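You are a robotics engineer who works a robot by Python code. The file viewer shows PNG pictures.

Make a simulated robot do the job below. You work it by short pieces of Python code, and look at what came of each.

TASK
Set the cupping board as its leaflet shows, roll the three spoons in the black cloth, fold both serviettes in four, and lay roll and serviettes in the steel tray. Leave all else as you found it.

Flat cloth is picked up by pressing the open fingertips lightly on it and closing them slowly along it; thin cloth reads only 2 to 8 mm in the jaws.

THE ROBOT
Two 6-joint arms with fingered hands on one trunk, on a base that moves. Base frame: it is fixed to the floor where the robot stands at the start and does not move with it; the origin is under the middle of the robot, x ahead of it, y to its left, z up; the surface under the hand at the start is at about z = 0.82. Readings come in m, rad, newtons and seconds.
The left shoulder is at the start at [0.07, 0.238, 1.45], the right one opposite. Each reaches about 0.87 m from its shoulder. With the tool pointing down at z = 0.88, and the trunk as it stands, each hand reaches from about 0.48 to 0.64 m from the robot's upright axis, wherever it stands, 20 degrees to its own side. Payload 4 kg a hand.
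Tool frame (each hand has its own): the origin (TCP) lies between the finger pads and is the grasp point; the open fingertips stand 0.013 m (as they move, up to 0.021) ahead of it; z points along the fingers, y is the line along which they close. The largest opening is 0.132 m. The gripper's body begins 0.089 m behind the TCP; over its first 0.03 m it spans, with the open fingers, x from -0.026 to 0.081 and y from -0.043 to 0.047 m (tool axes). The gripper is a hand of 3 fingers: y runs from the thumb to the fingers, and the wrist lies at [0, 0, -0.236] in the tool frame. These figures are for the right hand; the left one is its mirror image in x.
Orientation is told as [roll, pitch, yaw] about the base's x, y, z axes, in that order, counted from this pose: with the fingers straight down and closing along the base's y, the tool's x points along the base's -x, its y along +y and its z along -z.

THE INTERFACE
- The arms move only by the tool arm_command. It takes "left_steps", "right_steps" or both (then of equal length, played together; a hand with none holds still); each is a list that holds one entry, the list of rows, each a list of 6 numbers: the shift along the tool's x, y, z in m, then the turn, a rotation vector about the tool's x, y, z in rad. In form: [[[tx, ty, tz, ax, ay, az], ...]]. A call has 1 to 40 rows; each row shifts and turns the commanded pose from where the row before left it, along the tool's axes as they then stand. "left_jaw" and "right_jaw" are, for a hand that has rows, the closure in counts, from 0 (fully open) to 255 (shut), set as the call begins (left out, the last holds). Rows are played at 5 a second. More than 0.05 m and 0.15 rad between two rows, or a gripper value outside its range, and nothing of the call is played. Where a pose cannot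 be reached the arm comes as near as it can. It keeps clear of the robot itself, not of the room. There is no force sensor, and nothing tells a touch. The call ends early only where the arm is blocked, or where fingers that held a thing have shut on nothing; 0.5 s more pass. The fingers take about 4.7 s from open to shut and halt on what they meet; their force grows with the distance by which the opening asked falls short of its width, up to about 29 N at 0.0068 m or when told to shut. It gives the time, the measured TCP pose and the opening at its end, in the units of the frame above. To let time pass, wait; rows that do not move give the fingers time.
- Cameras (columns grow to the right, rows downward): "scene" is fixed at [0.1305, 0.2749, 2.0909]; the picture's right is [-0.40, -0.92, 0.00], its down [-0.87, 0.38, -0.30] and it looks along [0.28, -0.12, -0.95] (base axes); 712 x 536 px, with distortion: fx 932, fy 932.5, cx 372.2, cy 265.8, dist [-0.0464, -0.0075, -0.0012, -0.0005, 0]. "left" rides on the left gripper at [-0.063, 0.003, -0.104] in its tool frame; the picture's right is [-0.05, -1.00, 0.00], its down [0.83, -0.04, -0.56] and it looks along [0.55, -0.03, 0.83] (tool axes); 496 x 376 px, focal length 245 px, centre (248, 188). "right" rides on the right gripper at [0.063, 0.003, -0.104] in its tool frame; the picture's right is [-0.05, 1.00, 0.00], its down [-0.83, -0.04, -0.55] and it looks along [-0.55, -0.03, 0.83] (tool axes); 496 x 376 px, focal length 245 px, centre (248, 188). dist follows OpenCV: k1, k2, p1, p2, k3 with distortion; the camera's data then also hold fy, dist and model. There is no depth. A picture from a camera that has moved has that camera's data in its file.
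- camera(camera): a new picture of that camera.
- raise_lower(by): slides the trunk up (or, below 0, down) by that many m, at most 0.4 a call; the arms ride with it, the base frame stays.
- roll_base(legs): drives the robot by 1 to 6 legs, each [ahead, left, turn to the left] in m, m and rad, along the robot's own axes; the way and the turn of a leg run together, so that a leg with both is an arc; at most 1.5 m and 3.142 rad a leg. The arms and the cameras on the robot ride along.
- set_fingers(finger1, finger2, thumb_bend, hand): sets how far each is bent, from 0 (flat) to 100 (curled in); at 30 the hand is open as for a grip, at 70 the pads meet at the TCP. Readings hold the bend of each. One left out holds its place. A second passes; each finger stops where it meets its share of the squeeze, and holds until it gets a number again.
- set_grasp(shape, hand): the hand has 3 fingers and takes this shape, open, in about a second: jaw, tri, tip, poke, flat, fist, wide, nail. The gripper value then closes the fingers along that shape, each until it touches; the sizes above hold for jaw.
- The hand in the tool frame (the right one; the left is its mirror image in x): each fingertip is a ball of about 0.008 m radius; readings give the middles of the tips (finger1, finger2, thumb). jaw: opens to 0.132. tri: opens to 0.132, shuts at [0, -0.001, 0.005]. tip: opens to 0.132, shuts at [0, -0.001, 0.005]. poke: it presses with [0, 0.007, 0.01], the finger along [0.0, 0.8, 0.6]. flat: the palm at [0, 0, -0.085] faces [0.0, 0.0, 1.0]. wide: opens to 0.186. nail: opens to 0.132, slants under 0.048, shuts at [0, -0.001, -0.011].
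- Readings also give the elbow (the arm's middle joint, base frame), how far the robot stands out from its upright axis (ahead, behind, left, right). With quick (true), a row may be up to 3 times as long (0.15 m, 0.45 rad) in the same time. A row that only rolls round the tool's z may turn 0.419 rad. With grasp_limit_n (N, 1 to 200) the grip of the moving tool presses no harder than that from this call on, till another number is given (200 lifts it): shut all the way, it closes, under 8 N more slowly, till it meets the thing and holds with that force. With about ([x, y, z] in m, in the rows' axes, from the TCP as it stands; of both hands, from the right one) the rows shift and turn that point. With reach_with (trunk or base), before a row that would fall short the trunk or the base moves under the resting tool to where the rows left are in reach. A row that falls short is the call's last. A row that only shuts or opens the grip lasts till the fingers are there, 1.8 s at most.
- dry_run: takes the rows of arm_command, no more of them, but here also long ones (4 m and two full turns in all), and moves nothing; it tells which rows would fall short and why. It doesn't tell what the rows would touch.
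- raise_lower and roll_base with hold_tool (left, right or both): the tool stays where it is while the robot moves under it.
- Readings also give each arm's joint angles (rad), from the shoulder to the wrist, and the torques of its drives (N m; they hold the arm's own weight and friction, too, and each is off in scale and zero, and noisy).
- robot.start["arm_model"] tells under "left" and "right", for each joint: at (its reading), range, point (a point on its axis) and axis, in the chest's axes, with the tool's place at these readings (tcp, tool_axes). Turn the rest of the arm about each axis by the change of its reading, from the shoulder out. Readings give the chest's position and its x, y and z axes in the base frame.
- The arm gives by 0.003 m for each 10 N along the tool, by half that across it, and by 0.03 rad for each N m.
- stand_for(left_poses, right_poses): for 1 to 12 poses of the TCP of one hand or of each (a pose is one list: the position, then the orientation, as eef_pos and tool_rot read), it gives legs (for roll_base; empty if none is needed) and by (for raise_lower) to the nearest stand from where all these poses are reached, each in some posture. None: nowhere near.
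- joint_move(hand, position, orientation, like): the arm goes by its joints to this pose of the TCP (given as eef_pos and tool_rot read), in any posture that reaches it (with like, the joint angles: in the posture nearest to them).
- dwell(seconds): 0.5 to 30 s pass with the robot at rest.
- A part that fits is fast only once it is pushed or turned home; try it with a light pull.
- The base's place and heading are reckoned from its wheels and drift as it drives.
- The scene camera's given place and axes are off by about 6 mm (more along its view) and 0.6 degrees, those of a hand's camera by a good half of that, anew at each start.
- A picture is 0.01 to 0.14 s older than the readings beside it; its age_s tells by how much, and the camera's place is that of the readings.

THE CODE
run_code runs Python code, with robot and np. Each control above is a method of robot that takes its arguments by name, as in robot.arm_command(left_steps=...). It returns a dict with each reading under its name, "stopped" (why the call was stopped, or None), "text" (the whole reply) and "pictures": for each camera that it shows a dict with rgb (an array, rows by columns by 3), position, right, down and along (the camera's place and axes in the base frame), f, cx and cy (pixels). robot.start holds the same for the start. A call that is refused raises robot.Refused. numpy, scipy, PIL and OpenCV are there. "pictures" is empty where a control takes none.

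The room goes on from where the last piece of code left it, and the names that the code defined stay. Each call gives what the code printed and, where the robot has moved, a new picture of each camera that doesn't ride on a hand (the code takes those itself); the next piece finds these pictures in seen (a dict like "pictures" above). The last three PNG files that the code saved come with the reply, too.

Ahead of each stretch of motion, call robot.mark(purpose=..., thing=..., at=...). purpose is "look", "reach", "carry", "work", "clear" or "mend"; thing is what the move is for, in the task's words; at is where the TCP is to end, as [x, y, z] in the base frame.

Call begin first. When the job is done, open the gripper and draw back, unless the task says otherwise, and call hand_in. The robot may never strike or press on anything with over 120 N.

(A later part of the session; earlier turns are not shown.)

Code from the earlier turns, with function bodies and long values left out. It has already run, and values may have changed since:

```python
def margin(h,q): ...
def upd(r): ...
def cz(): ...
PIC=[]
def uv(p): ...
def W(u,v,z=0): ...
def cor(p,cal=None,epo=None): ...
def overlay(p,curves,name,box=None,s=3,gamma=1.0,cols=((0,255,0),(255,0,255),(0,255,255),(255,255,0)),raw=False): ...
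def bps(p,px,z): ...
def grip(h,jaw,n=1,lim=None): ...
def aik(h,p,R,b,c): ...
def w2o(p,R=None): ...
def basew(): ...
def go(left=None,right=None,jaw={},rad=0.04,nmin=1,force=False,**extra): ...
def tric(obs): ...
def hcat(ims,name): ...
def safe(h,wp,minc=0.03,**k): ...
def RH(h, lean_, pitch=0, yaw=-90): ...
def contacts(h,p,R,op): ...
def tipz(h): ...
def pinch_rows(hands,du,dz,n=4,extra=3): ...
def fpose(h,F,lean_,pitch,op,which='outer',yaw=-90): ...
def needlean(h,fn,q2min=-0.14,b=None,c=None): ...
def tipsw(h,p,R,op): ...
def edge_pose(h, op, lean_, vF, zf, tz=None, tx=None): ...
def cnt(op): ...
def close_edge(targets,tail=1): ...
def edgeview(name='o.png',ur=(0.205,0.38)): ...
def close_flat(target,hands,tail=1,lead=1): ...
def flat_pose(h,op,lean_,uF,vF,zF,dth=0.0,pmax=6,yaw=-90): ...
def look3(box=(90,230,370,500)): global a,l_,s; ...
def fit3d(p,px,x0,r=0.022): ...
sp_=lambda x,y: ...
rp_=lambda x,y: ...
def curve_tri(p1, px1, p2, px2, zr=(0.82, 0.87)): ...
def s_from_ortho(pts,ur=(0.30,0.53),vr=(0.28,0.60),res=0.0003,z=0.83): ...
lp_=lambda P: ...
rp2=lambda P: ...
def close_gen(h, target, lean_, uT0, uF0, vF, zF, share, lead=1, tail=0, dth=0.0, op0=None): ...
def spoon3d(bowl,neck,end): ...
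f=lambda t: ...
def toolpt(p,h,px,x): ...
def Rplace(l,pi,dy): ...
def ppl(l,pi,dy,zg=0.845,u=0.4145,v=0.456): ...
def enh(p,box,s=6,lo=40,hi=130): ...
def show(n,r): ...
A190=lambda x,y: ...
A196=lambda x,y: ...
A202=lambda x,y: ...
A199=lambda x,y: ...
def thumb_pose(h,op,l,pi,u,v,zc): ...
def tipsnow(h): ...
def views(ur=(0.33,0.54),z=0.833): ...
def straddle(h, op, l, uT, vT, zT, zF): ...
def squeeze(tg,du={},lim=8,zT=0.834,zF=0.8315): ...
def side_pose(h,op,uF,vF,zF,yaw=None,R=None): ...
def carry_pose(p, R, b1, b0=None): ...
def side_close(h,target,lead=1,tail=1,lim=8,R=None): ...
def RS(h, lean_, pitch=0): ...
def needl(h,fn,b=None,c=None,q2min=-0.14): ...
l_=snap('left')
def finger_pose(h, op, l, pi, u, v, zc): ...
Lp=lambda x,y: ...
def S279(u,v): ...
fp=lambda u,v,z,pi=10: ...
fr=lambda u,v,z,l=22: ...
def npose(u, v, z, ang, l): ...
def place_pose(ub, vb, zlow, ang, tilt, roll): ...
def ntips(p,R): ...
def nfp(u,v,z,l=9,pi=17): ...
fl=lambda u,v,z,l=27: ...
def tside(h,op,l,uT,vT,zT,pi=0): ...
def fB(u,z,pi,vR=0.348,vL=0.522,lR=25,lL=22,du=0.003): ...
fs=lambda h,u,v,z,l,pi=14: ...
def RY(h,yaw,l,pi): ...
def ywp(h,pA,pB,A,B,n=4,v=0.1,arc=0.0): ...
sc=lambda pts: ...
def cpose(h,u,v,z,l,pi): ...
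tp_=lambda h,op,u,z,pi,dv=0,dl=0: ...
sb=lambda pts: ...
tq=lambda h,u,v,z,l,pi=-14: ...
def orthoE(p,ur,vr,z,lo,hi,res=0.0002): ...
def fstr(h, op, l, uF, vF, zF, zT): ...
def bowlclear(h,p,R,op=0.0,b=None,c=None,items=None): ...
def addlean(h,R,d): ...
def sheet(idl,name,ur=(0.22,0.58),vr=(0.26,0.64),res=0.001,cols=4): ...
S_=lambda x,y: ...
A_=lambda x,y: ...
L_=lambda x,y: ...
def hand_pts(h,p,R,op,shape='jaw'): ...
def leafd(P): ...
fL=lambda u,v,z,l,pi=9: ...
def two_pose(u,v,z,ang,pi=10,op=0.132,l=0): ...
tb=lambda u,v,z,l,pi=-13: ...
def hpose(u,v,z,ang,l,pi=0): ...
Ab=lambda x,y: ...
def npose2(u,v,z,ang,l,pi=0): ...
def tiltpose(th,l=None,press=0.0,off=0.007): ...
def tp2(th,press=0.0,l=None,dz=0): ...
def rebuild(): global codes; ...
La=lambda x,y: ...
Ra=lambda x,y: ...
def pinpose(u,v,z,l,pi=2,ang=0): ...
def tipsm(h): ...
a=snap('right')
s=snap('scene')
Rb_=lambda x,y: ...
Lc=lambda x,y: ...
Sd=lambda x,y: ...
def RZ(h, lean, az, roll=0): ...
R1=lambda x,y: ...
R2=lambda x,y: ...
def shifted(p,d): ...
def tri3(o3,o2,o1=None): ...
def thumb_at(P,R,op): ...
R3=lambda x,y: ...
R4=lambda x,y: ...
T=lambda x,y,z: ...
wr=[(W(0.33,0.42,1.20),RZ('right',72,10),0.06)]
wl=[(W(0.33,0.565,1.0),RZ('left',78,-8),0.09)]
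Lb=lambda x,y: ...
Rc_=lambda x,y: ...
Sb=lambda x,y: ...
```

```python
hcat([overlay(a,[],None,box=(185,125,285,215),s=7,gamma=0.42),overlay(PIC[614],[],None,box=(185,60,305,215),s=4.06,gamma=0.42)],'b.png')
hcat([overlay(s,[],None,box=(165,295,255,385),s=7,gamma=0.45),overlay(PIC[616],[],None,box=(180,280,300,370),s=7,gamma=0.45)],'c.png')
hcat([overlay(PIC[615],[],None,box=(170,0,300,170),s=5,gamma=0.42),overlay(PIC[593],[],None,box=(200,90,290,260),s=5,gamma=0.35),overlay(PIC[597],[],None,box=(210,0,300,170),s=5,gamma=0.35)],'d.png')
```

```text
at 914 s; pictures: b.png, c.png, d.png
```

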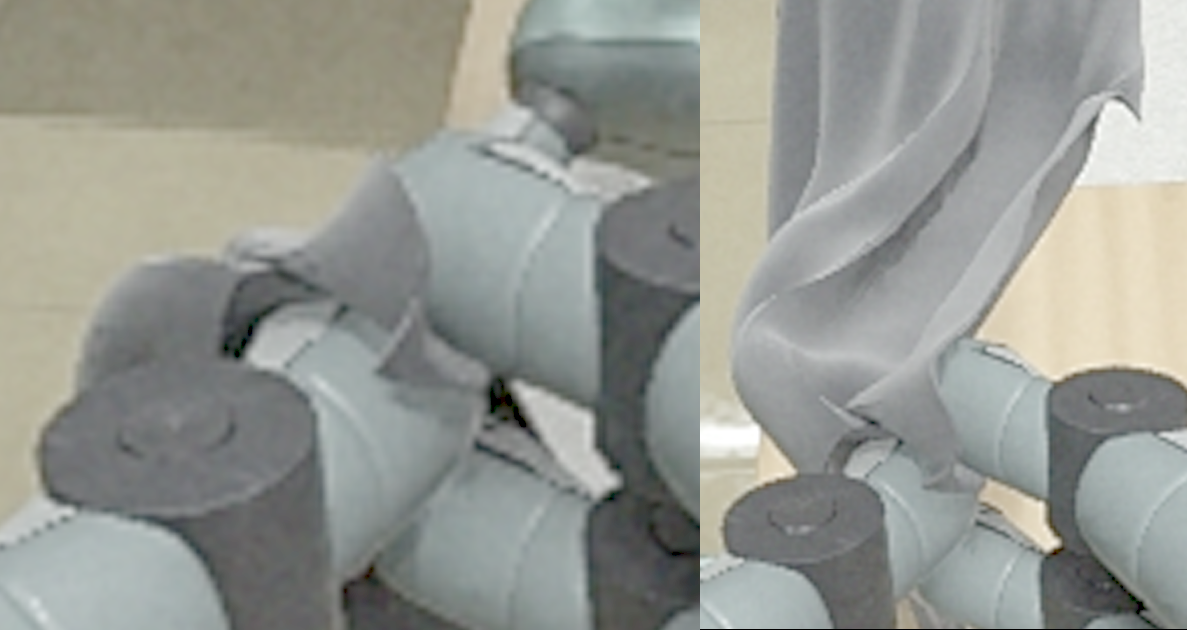

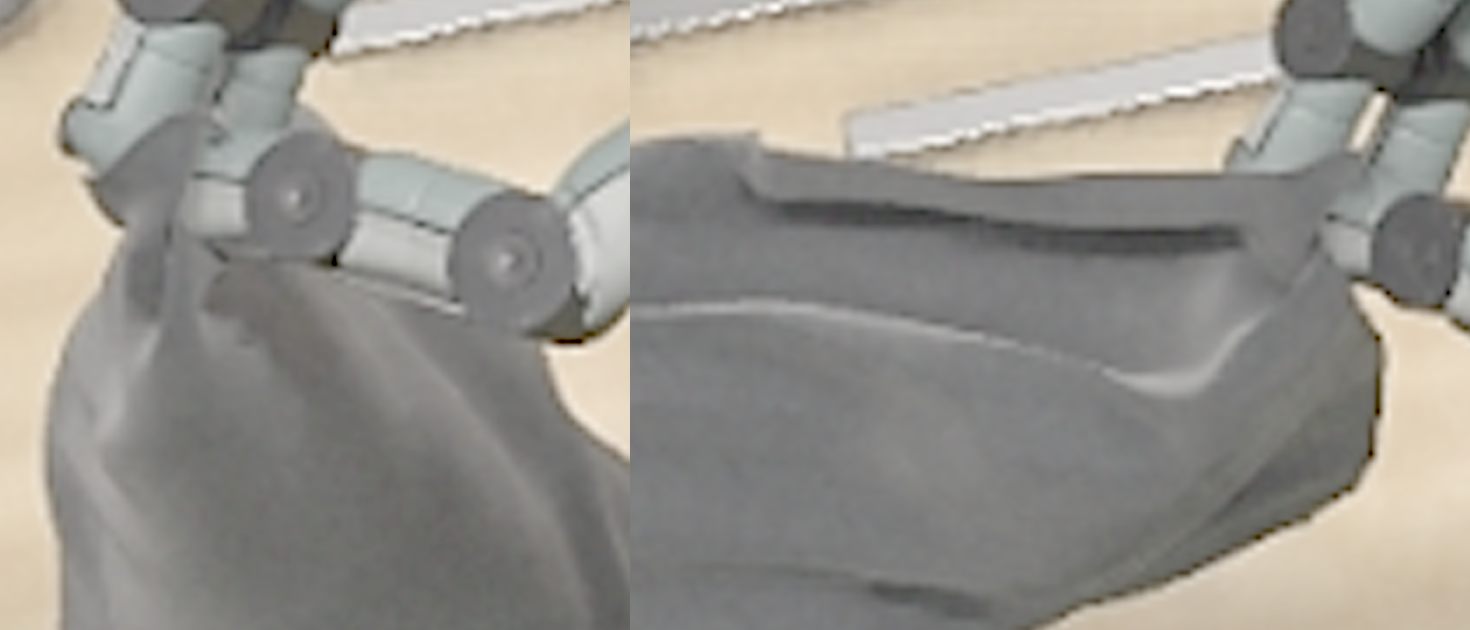

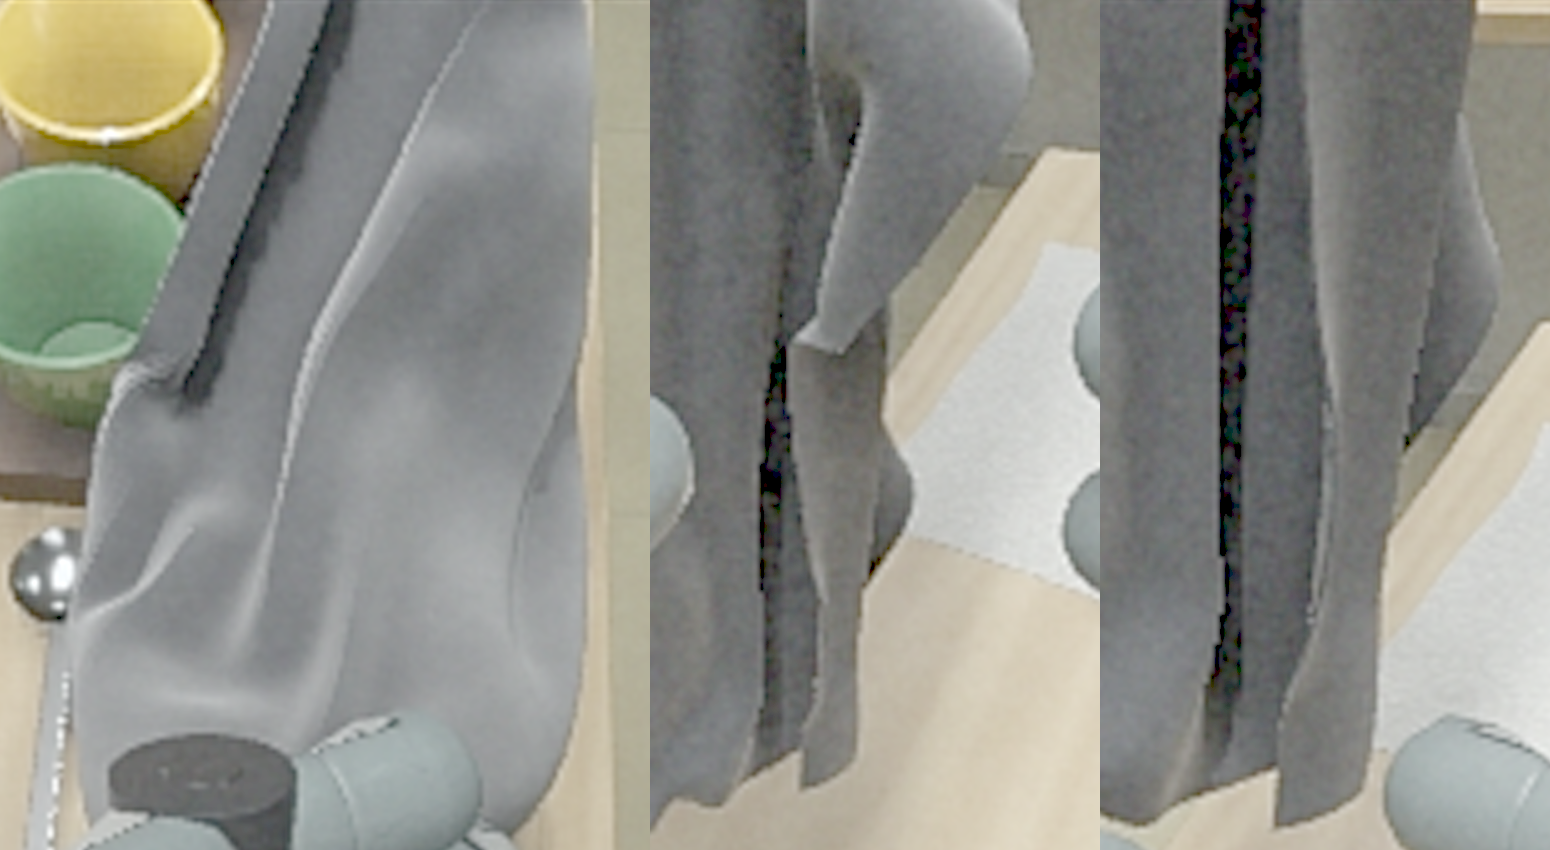

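```python
wr=[(W(0.33,0.42,1.205),RZ('right',72,10,r_),0.05) for r_ in (-40,-80,-120,-160)]
for w in wr: q=aik('right',*w[:2],basew(),cz()); print(q.round(2),margin('right',q).min().round(2))
safe('right',wr,op=0.0)
robot.mark(purpose='work',thing='black cloth (turn it to offer the second corner)',at=[float(x) for x in w2o(wr[-1][0])])
go(right=wr)
r=upd(robot.dwell(seconds=1.0))
look3()
```

```text
[ 0.04 -0.02  0.    2.09  1.36 -1.89 -0.21] 0.11
[ 0.04 -0.02  0.    2.09  1.36 -1.89 -0.9 ] 0.11
[ 0.04 -0.02  0.    2.09  1.36 -1.89 -1.6 ] 0.12
[ 0.04 -0.02  0.    2.09  1.36 -1.89 -2.3 ] 0.12
right rows 25 margin 0.11 leaflet (0.323, 'f1', [0.33, 0.42])
  right at [0.4028 0.3711 1.2048] err mm [ 0.4  1.5 -0.2] deg 0.16 open 0.0 bend [71.0, 72.0, 70.0] cz 1.4559
pic right 620
pic left 621
pic scene 622
at 922 s; pictures: scene, a.png, s.png
```

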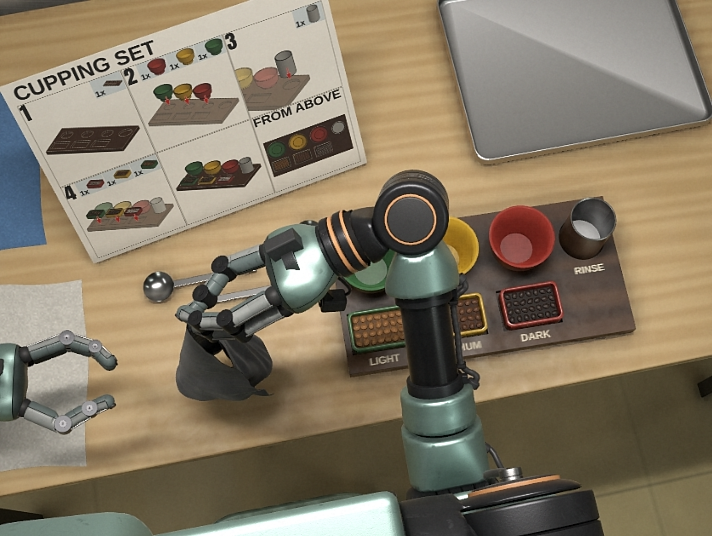

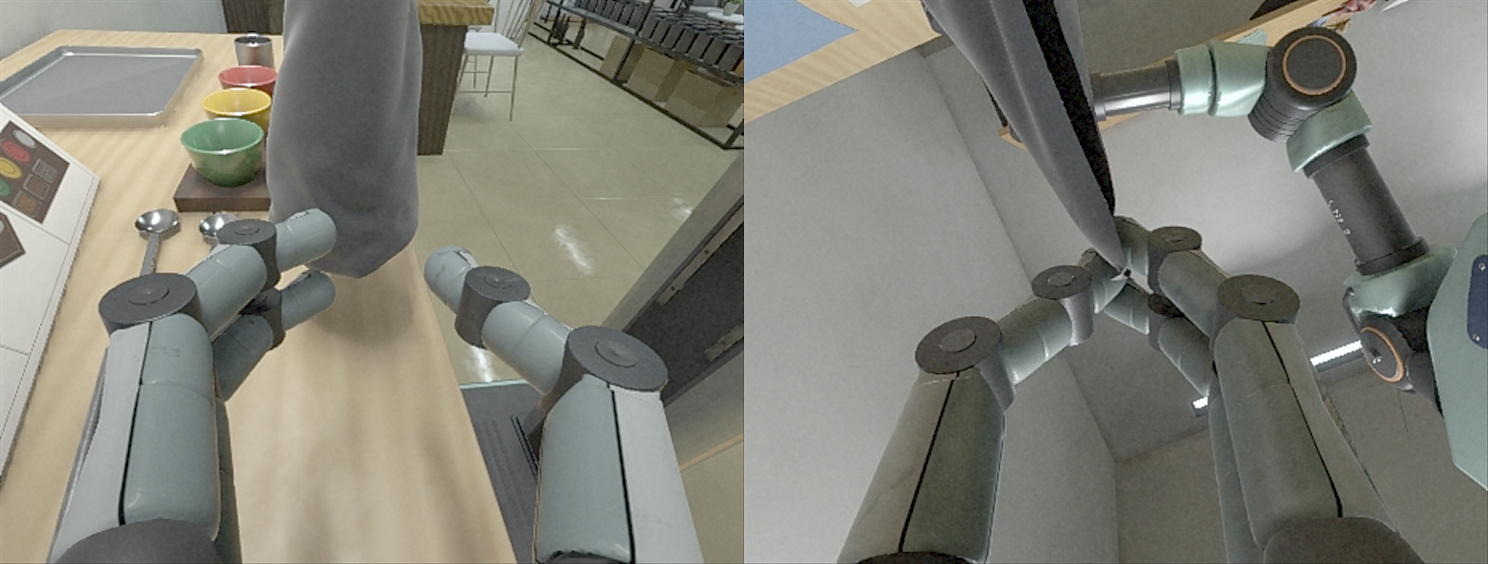

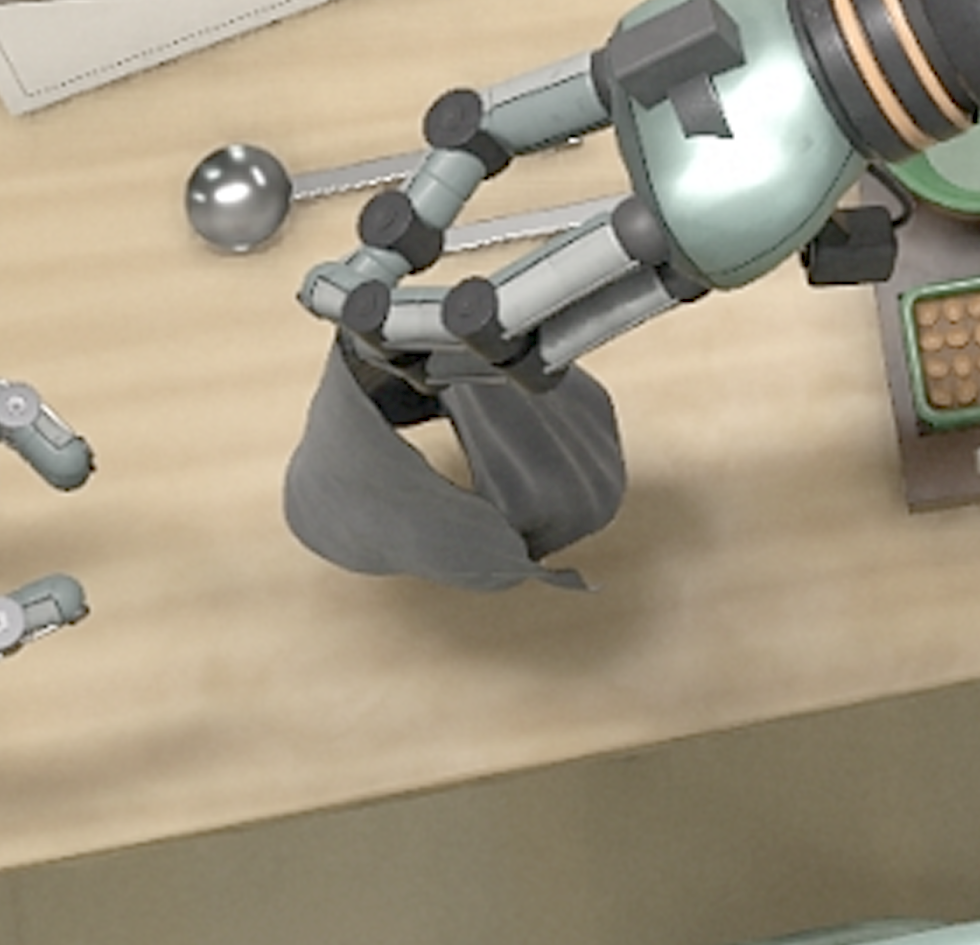

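```python
print(tipsm('right'))
s3_=s
wl=[(W(0.328,0.53,1.08),RZ('left',80,-4),0.12),(W(0.326,0.468,1.158),RZ('left',82,0),0.1)]
safe('left',wl,op=0.04)
robot.mark(purpose='reach',thing='black cloth, top corner (hand over)',at=[float(x) for x in w2o(W(0.326,0.425,1.16))])
go(left=wl,jaw={'left':cnt(0.04)})
look3(); overlay(l_,[],'b.png',box=(150,20,350,260),s=4,gamma=0.42)
```

```text
[(0.3226, 0.4241, 1.193), (0.3307, 0.4303, 1.2147), (0.3336, 0.4252, 1.2024)]
left rows 10 margin 0.31 leaflet (0.195, 'f1', [0.33, 0.56])
  left at [0.4064 0.4199 1.1571] err mm [ 0.1  2.3 -0.9] deg 0.34 open 0.0403 bend [58.0, 58.0, 58.0] cz 1.4559
pic right 623
pic left 624
pic scene 625
at 926 s; pictures: scene, a.png, s.png, b.png
```

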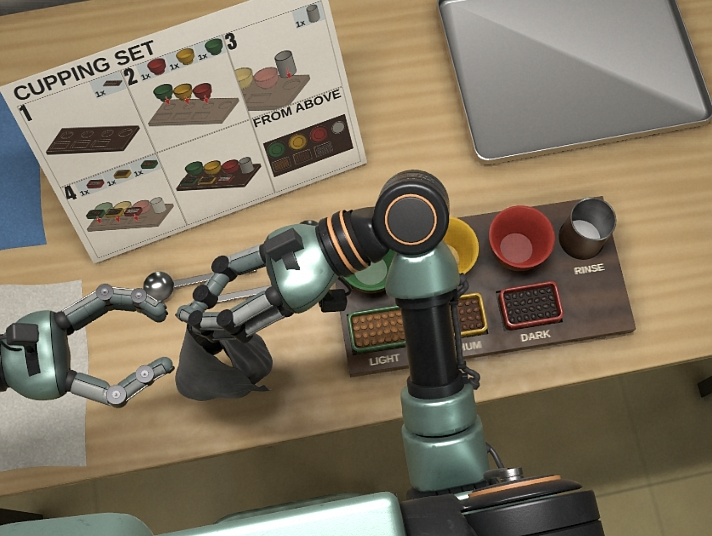

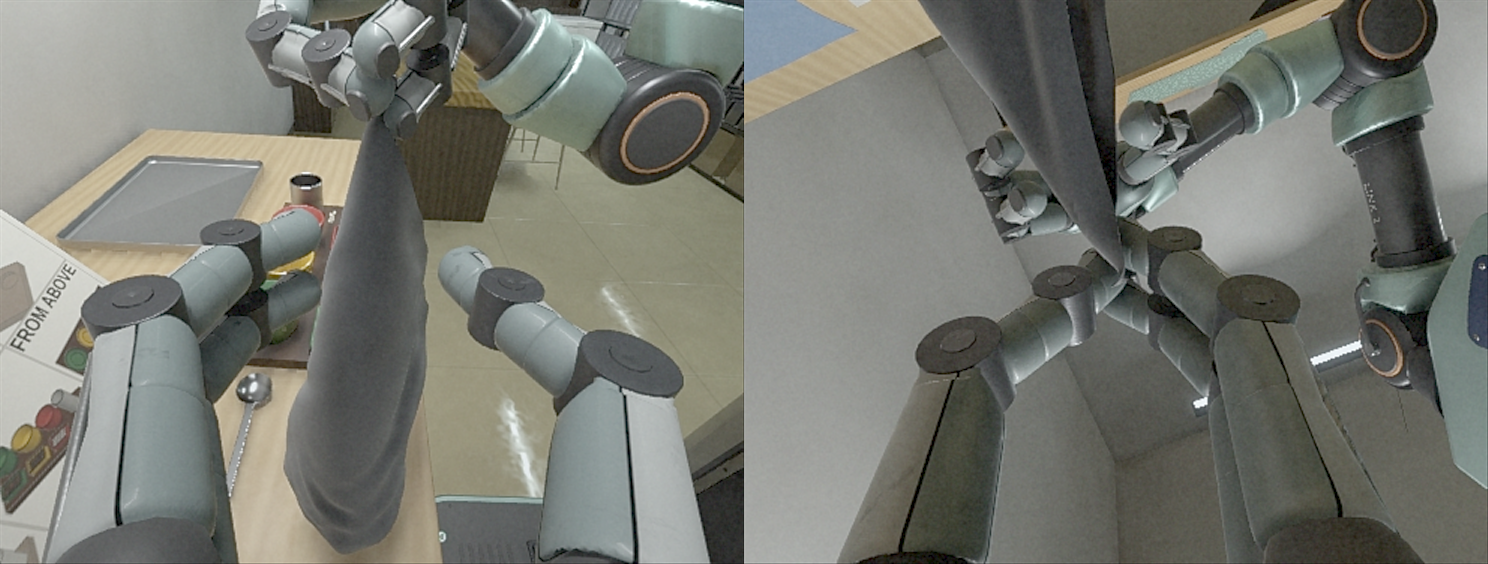

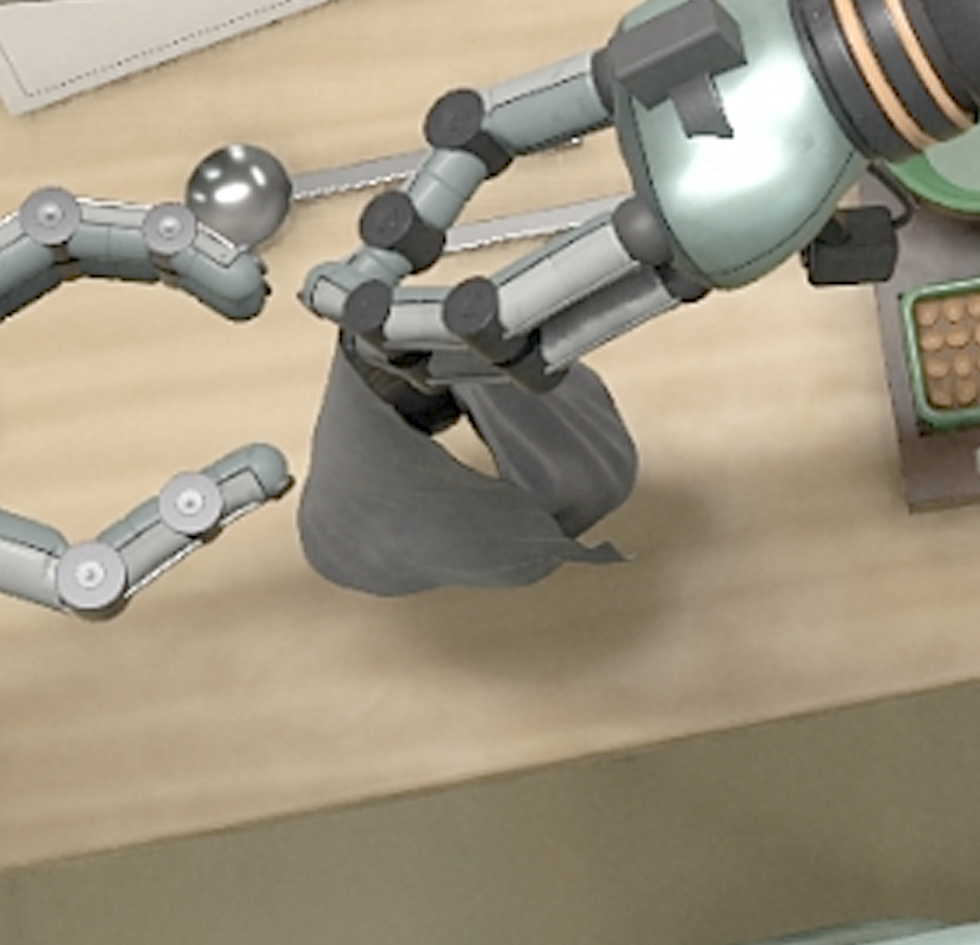

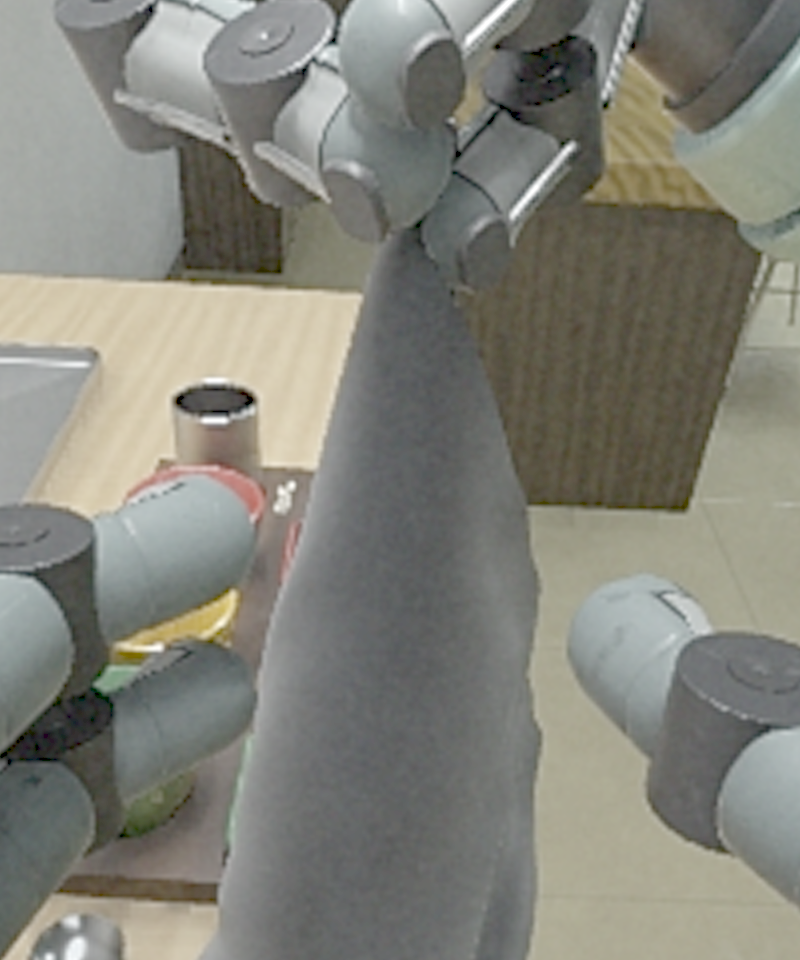

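```python
g=(W(0.327,0.421,1.165),RZ('left',82,0)); print([np.round([*uv(t),t[2]],4) for t in tipsw('left',*g,-0.01)])
go(left=[(*g,0.04)],jaw={'left':cnt(0.032)})
grip('left',255,1,lim=8)
look3()
```

```text
[array([0.33  , 0.4144, 1.1762]), array([0.33  , 0.4177, 1.1524]), array([0.323 , 0.4168, 1.1644])]
  left at [0.3992 0.3727 1.1644] err mm [-0.4  1.6 -0.6] deg 0.27 open 0.0319 bend [60.0, 60.0, 61.0] cz 1.4559
 grip left t 930.1 open 0.0 bend [71.0, 71.0, 70.0] tips [[-0.012, 0.0049, 0.0049], [0.0122, 0.007, 0.0062], [-0.0003, -0.0047, 0.0054]] None
pic right 626
pic left 627
pic scene 628
at 931 s; pictures: scene, a.png, s.png
```

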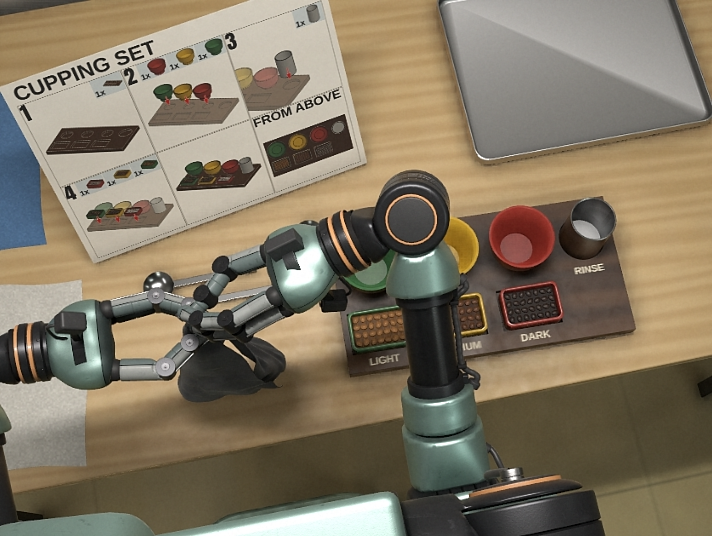

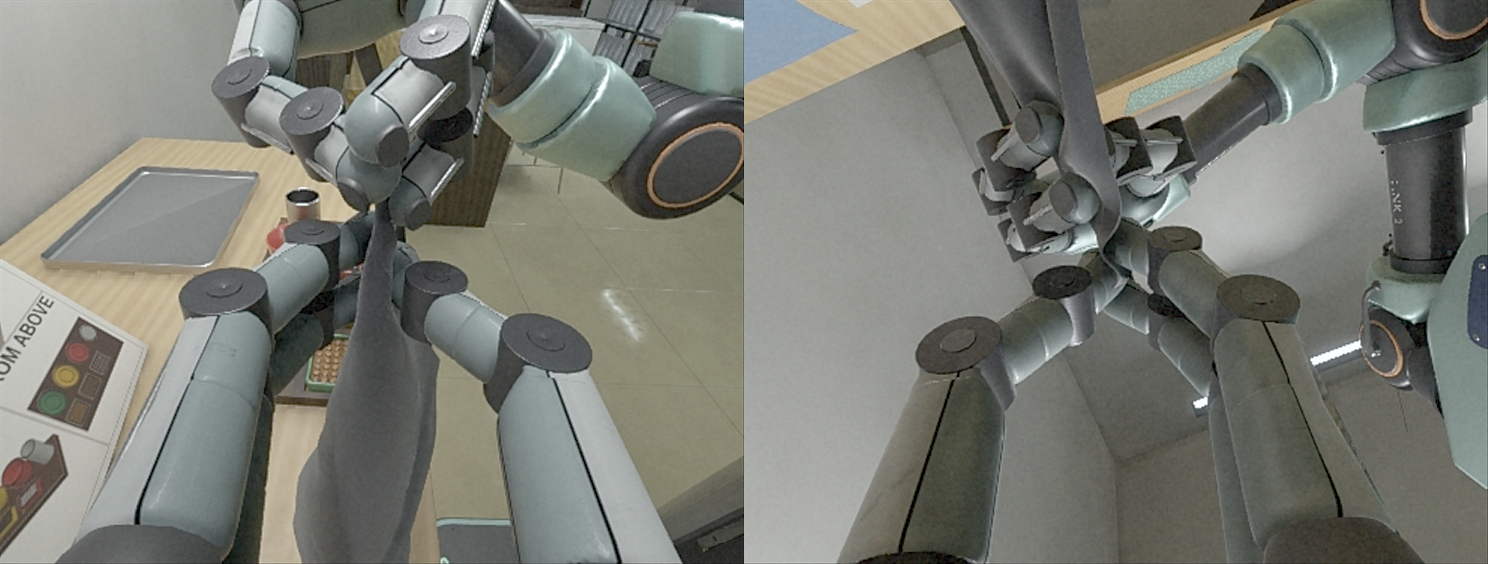

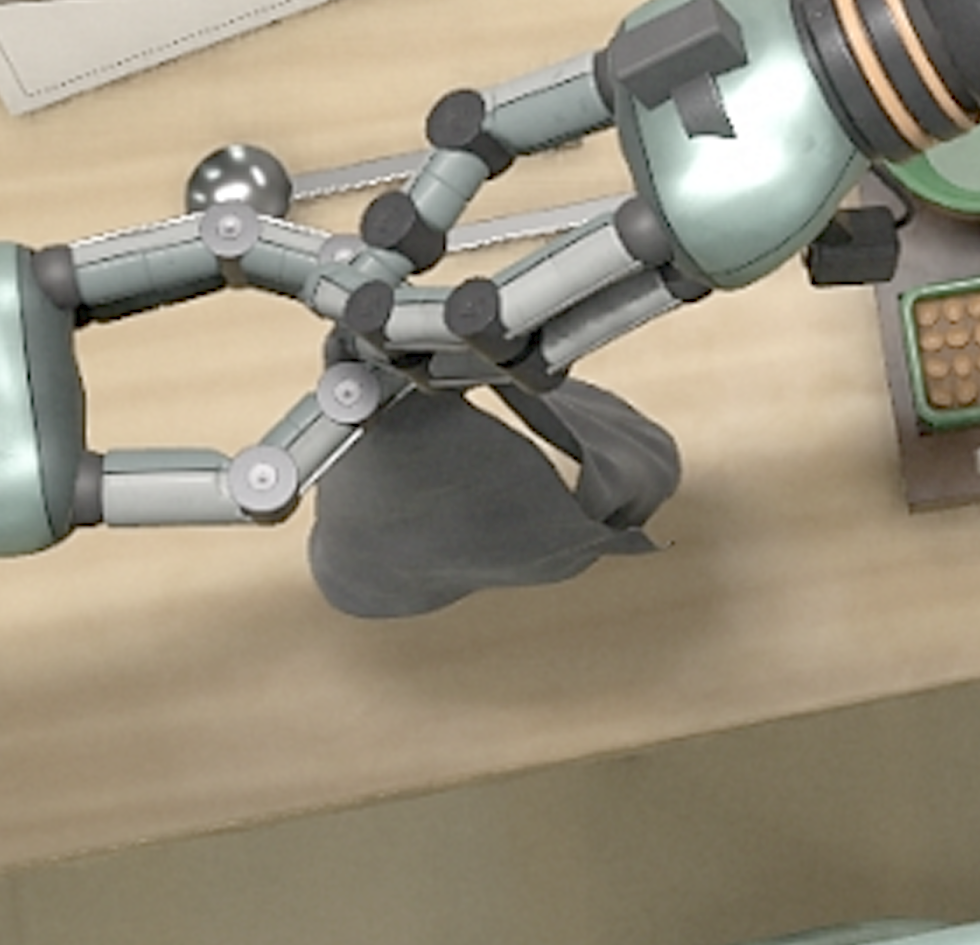

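```python
grip('right',cnt(0.03),1,lim=8)
wr=[(W(0.335,0.385,1.215),RZ('right',72,10,-160),0.08),(W(0.33,0.33,1.18),RZ('right',74,8,-115),0.12),(W(0.32,0.315,1.11),RZ('right',76,4,-60),0.12),(W(0.305,0.345,1.035),RZ('right',78,0,0),0.12)]
wl=[(W(0.345,0.485,1.185),RZ('left',76,0),0.03)]
safe('right',wr,op=0.03); safe('left',wl,op=0.0)
robot.mark(purpose='reach',thing='black cloth, second corner',at=[float(x) for x in w2o(W(0.305,0.43,1.01))])
go(right=wr,left=wl)
r=upd(robot.dwell(seconds=0.6))
look3(); overlay(a,[],'b.png',box=(130,0,370,240),s=4,gamma=0.42)
```

```text
grip right t 935.6 open 0.0295 bend [61.0, 61.0, 61.0] tips [[0.0115, 0.0232, 0.0043], [-0.0123, 0.0219, 0.0058], [-0.0005, -0.0251, 0.0041]] None
right rows 26 margin 0.15 leaflet (0.284, 'f1', [0.305, 0.345])
left rows 12 margin 0.13 leaflet (0.28, 'f1', [0.345, 0.485])
  left at [0.4268 0.4334 1.1842] err mm [-1.   2.1 -0.8] deg 0.26 open 0.0 bend [71.0, 71.0, 70.0] cz 1.4559
  right at [0.3657 0.3005 1.0344] err mm [ 0.3  0.8 -0.6] deg 0.20 open 0.0286 bend [61.0, 61.0, 61.0] cz 1.4559
pic right 629
pic left 630
pic scene 631
at 943 s; pictures: scene, a.png, s.png, b.png
```

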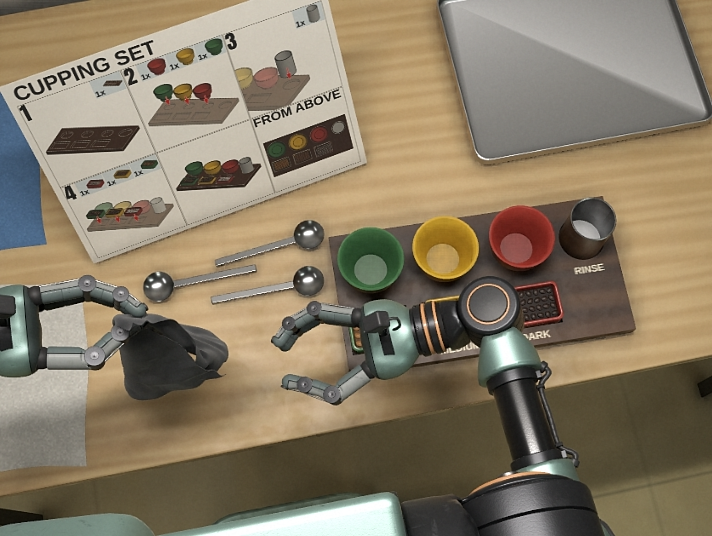

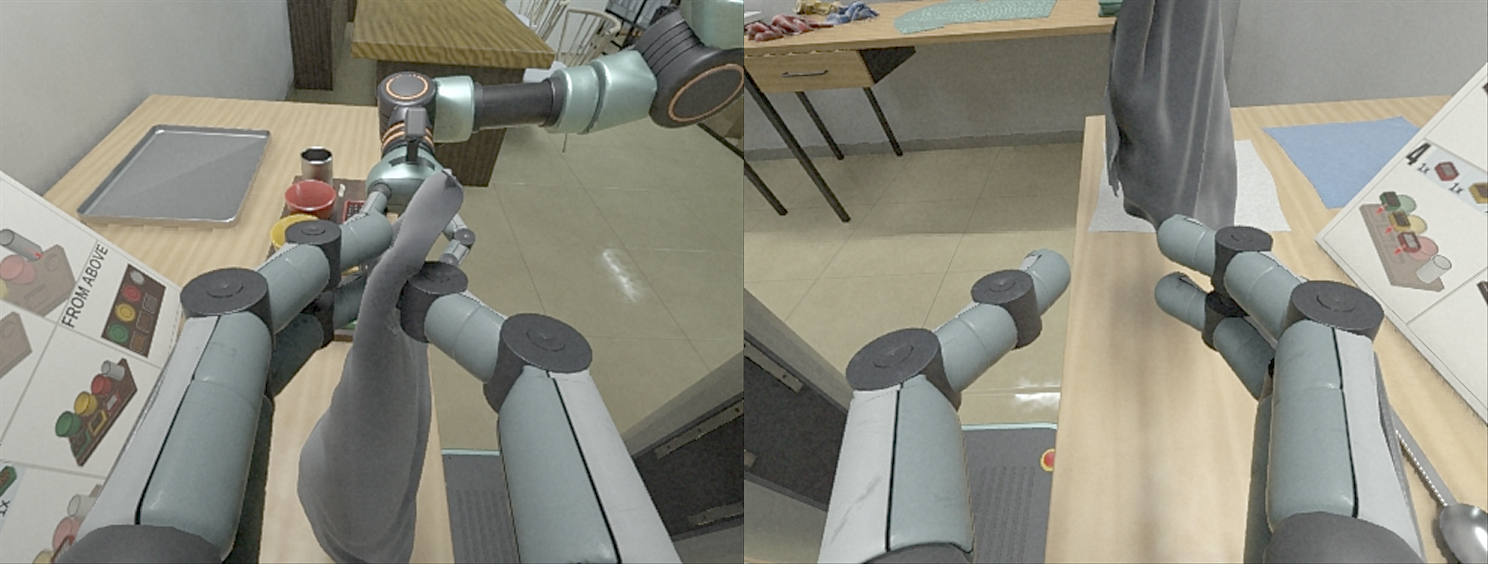

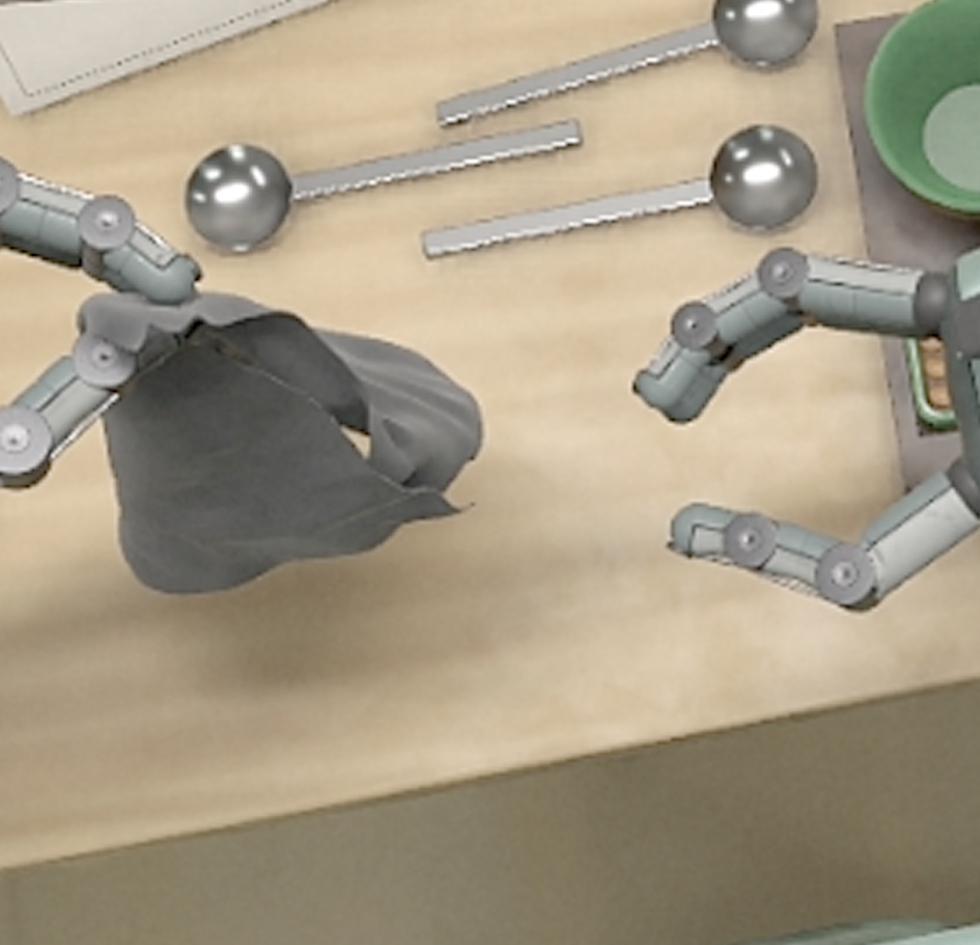

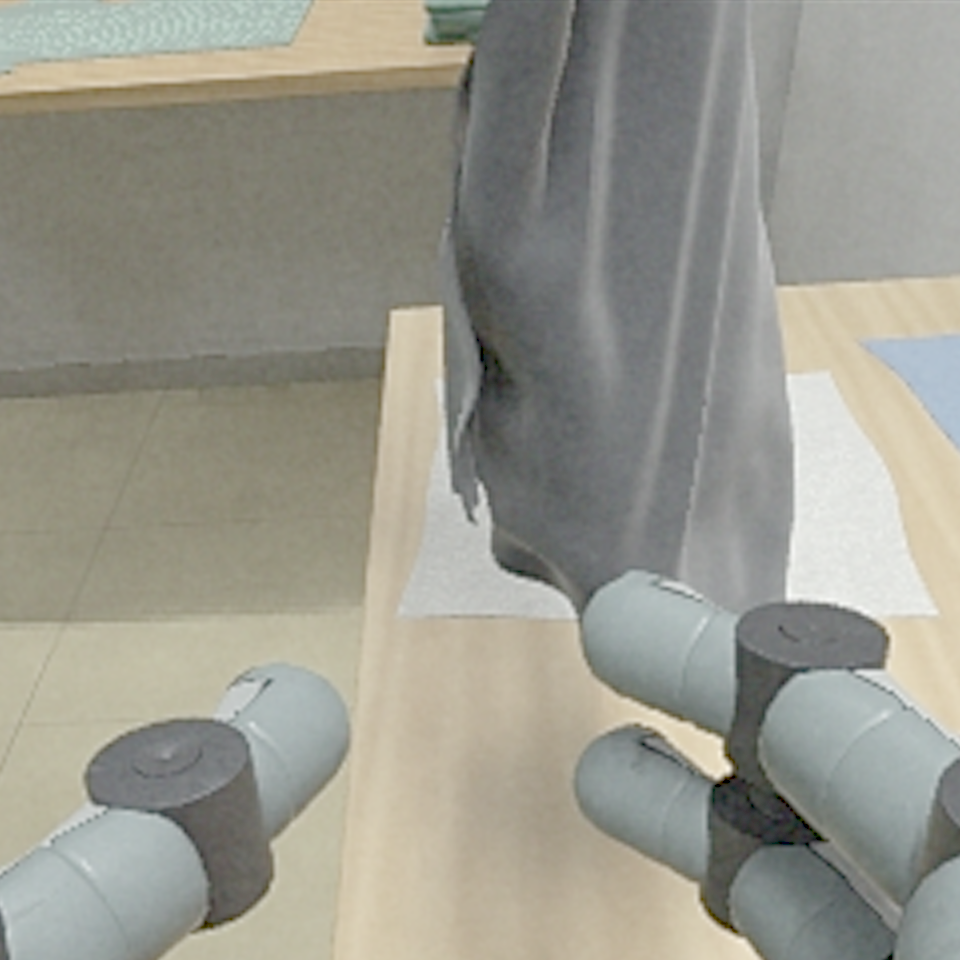

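```python
Rb_=lambda x,y:(a,130+x/4,y/4)
overlay(s,[],'c.png',box=(185,325,245,395),s=12,gamma=0.45); overlay(a,[],'b.png',box=(225,40,295,155),s=8,gamma=0.42)
show('BR',tric([Rb_(473,523),Sb(474,505)]))
show('bulge',tric([Rb_(690,520),Sb(482,430)]))
```

```text
BR [0.3068 0.4205] 1.0193 [0.0003 0.0003]
bulge [0.3391 0.4136] 1.0208 [0.0081 0.0081]
at 943 s; pictures: c.png, b.png
```

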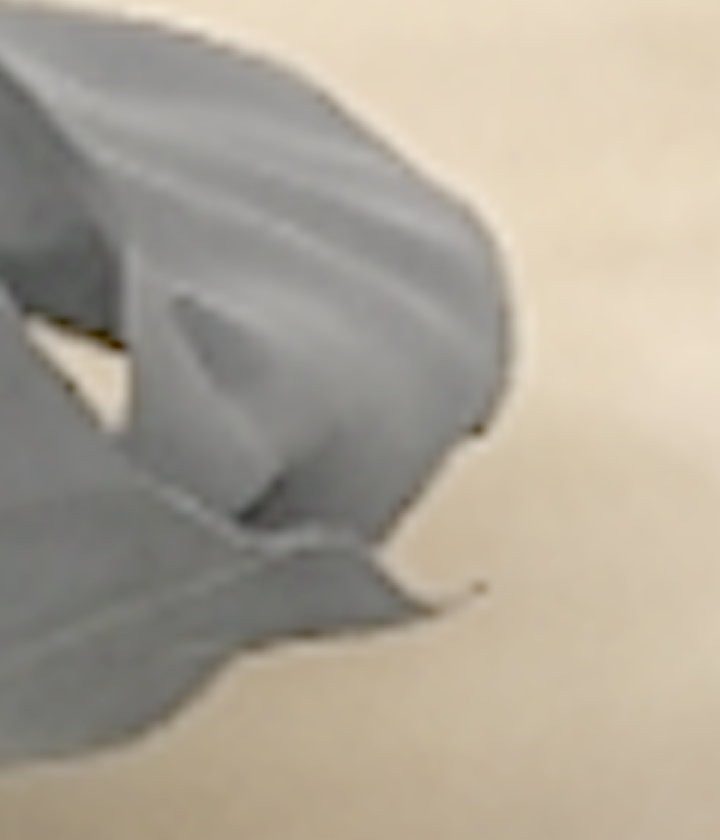

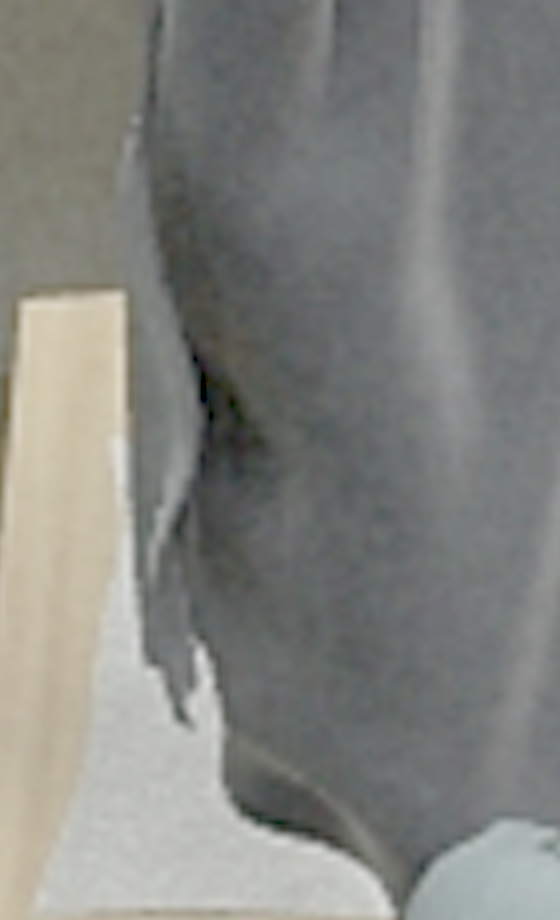

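```python
Rn=RZ('right',78,-22); PB=W(0.306,0.434,1.030)
gB=PB-0.005*Rn[:,2]
wr=[(gB-0.035*Rn[:,2]-0.008*Rn[:,1],Rn,0.08),(gB-0.009*Rn[:,1],Rn,0.03)]
safe('right',wr,op=0.03,rad=0.01)
go(right=wr,rad=0.01)
look3(); overlay(a,[],'b.png',box=(150,60,350,260),s=4.5,gamma=0.42)
```

```text
right rows 10 margin 0.07 leaflet (0.288, 'f1', [0.303, 0.351])
  right at [0.3708 0.389  1.0308] err mm [ 0.1  1.1 -0.2] deg 0.30 open 0.0286 bend [61.0, 61.0, 61.0] cz 1.4559
pic right 632
pic left 633
pic scene 634
at 946 s; pictures: scene, a.png, s.png, b.png
```

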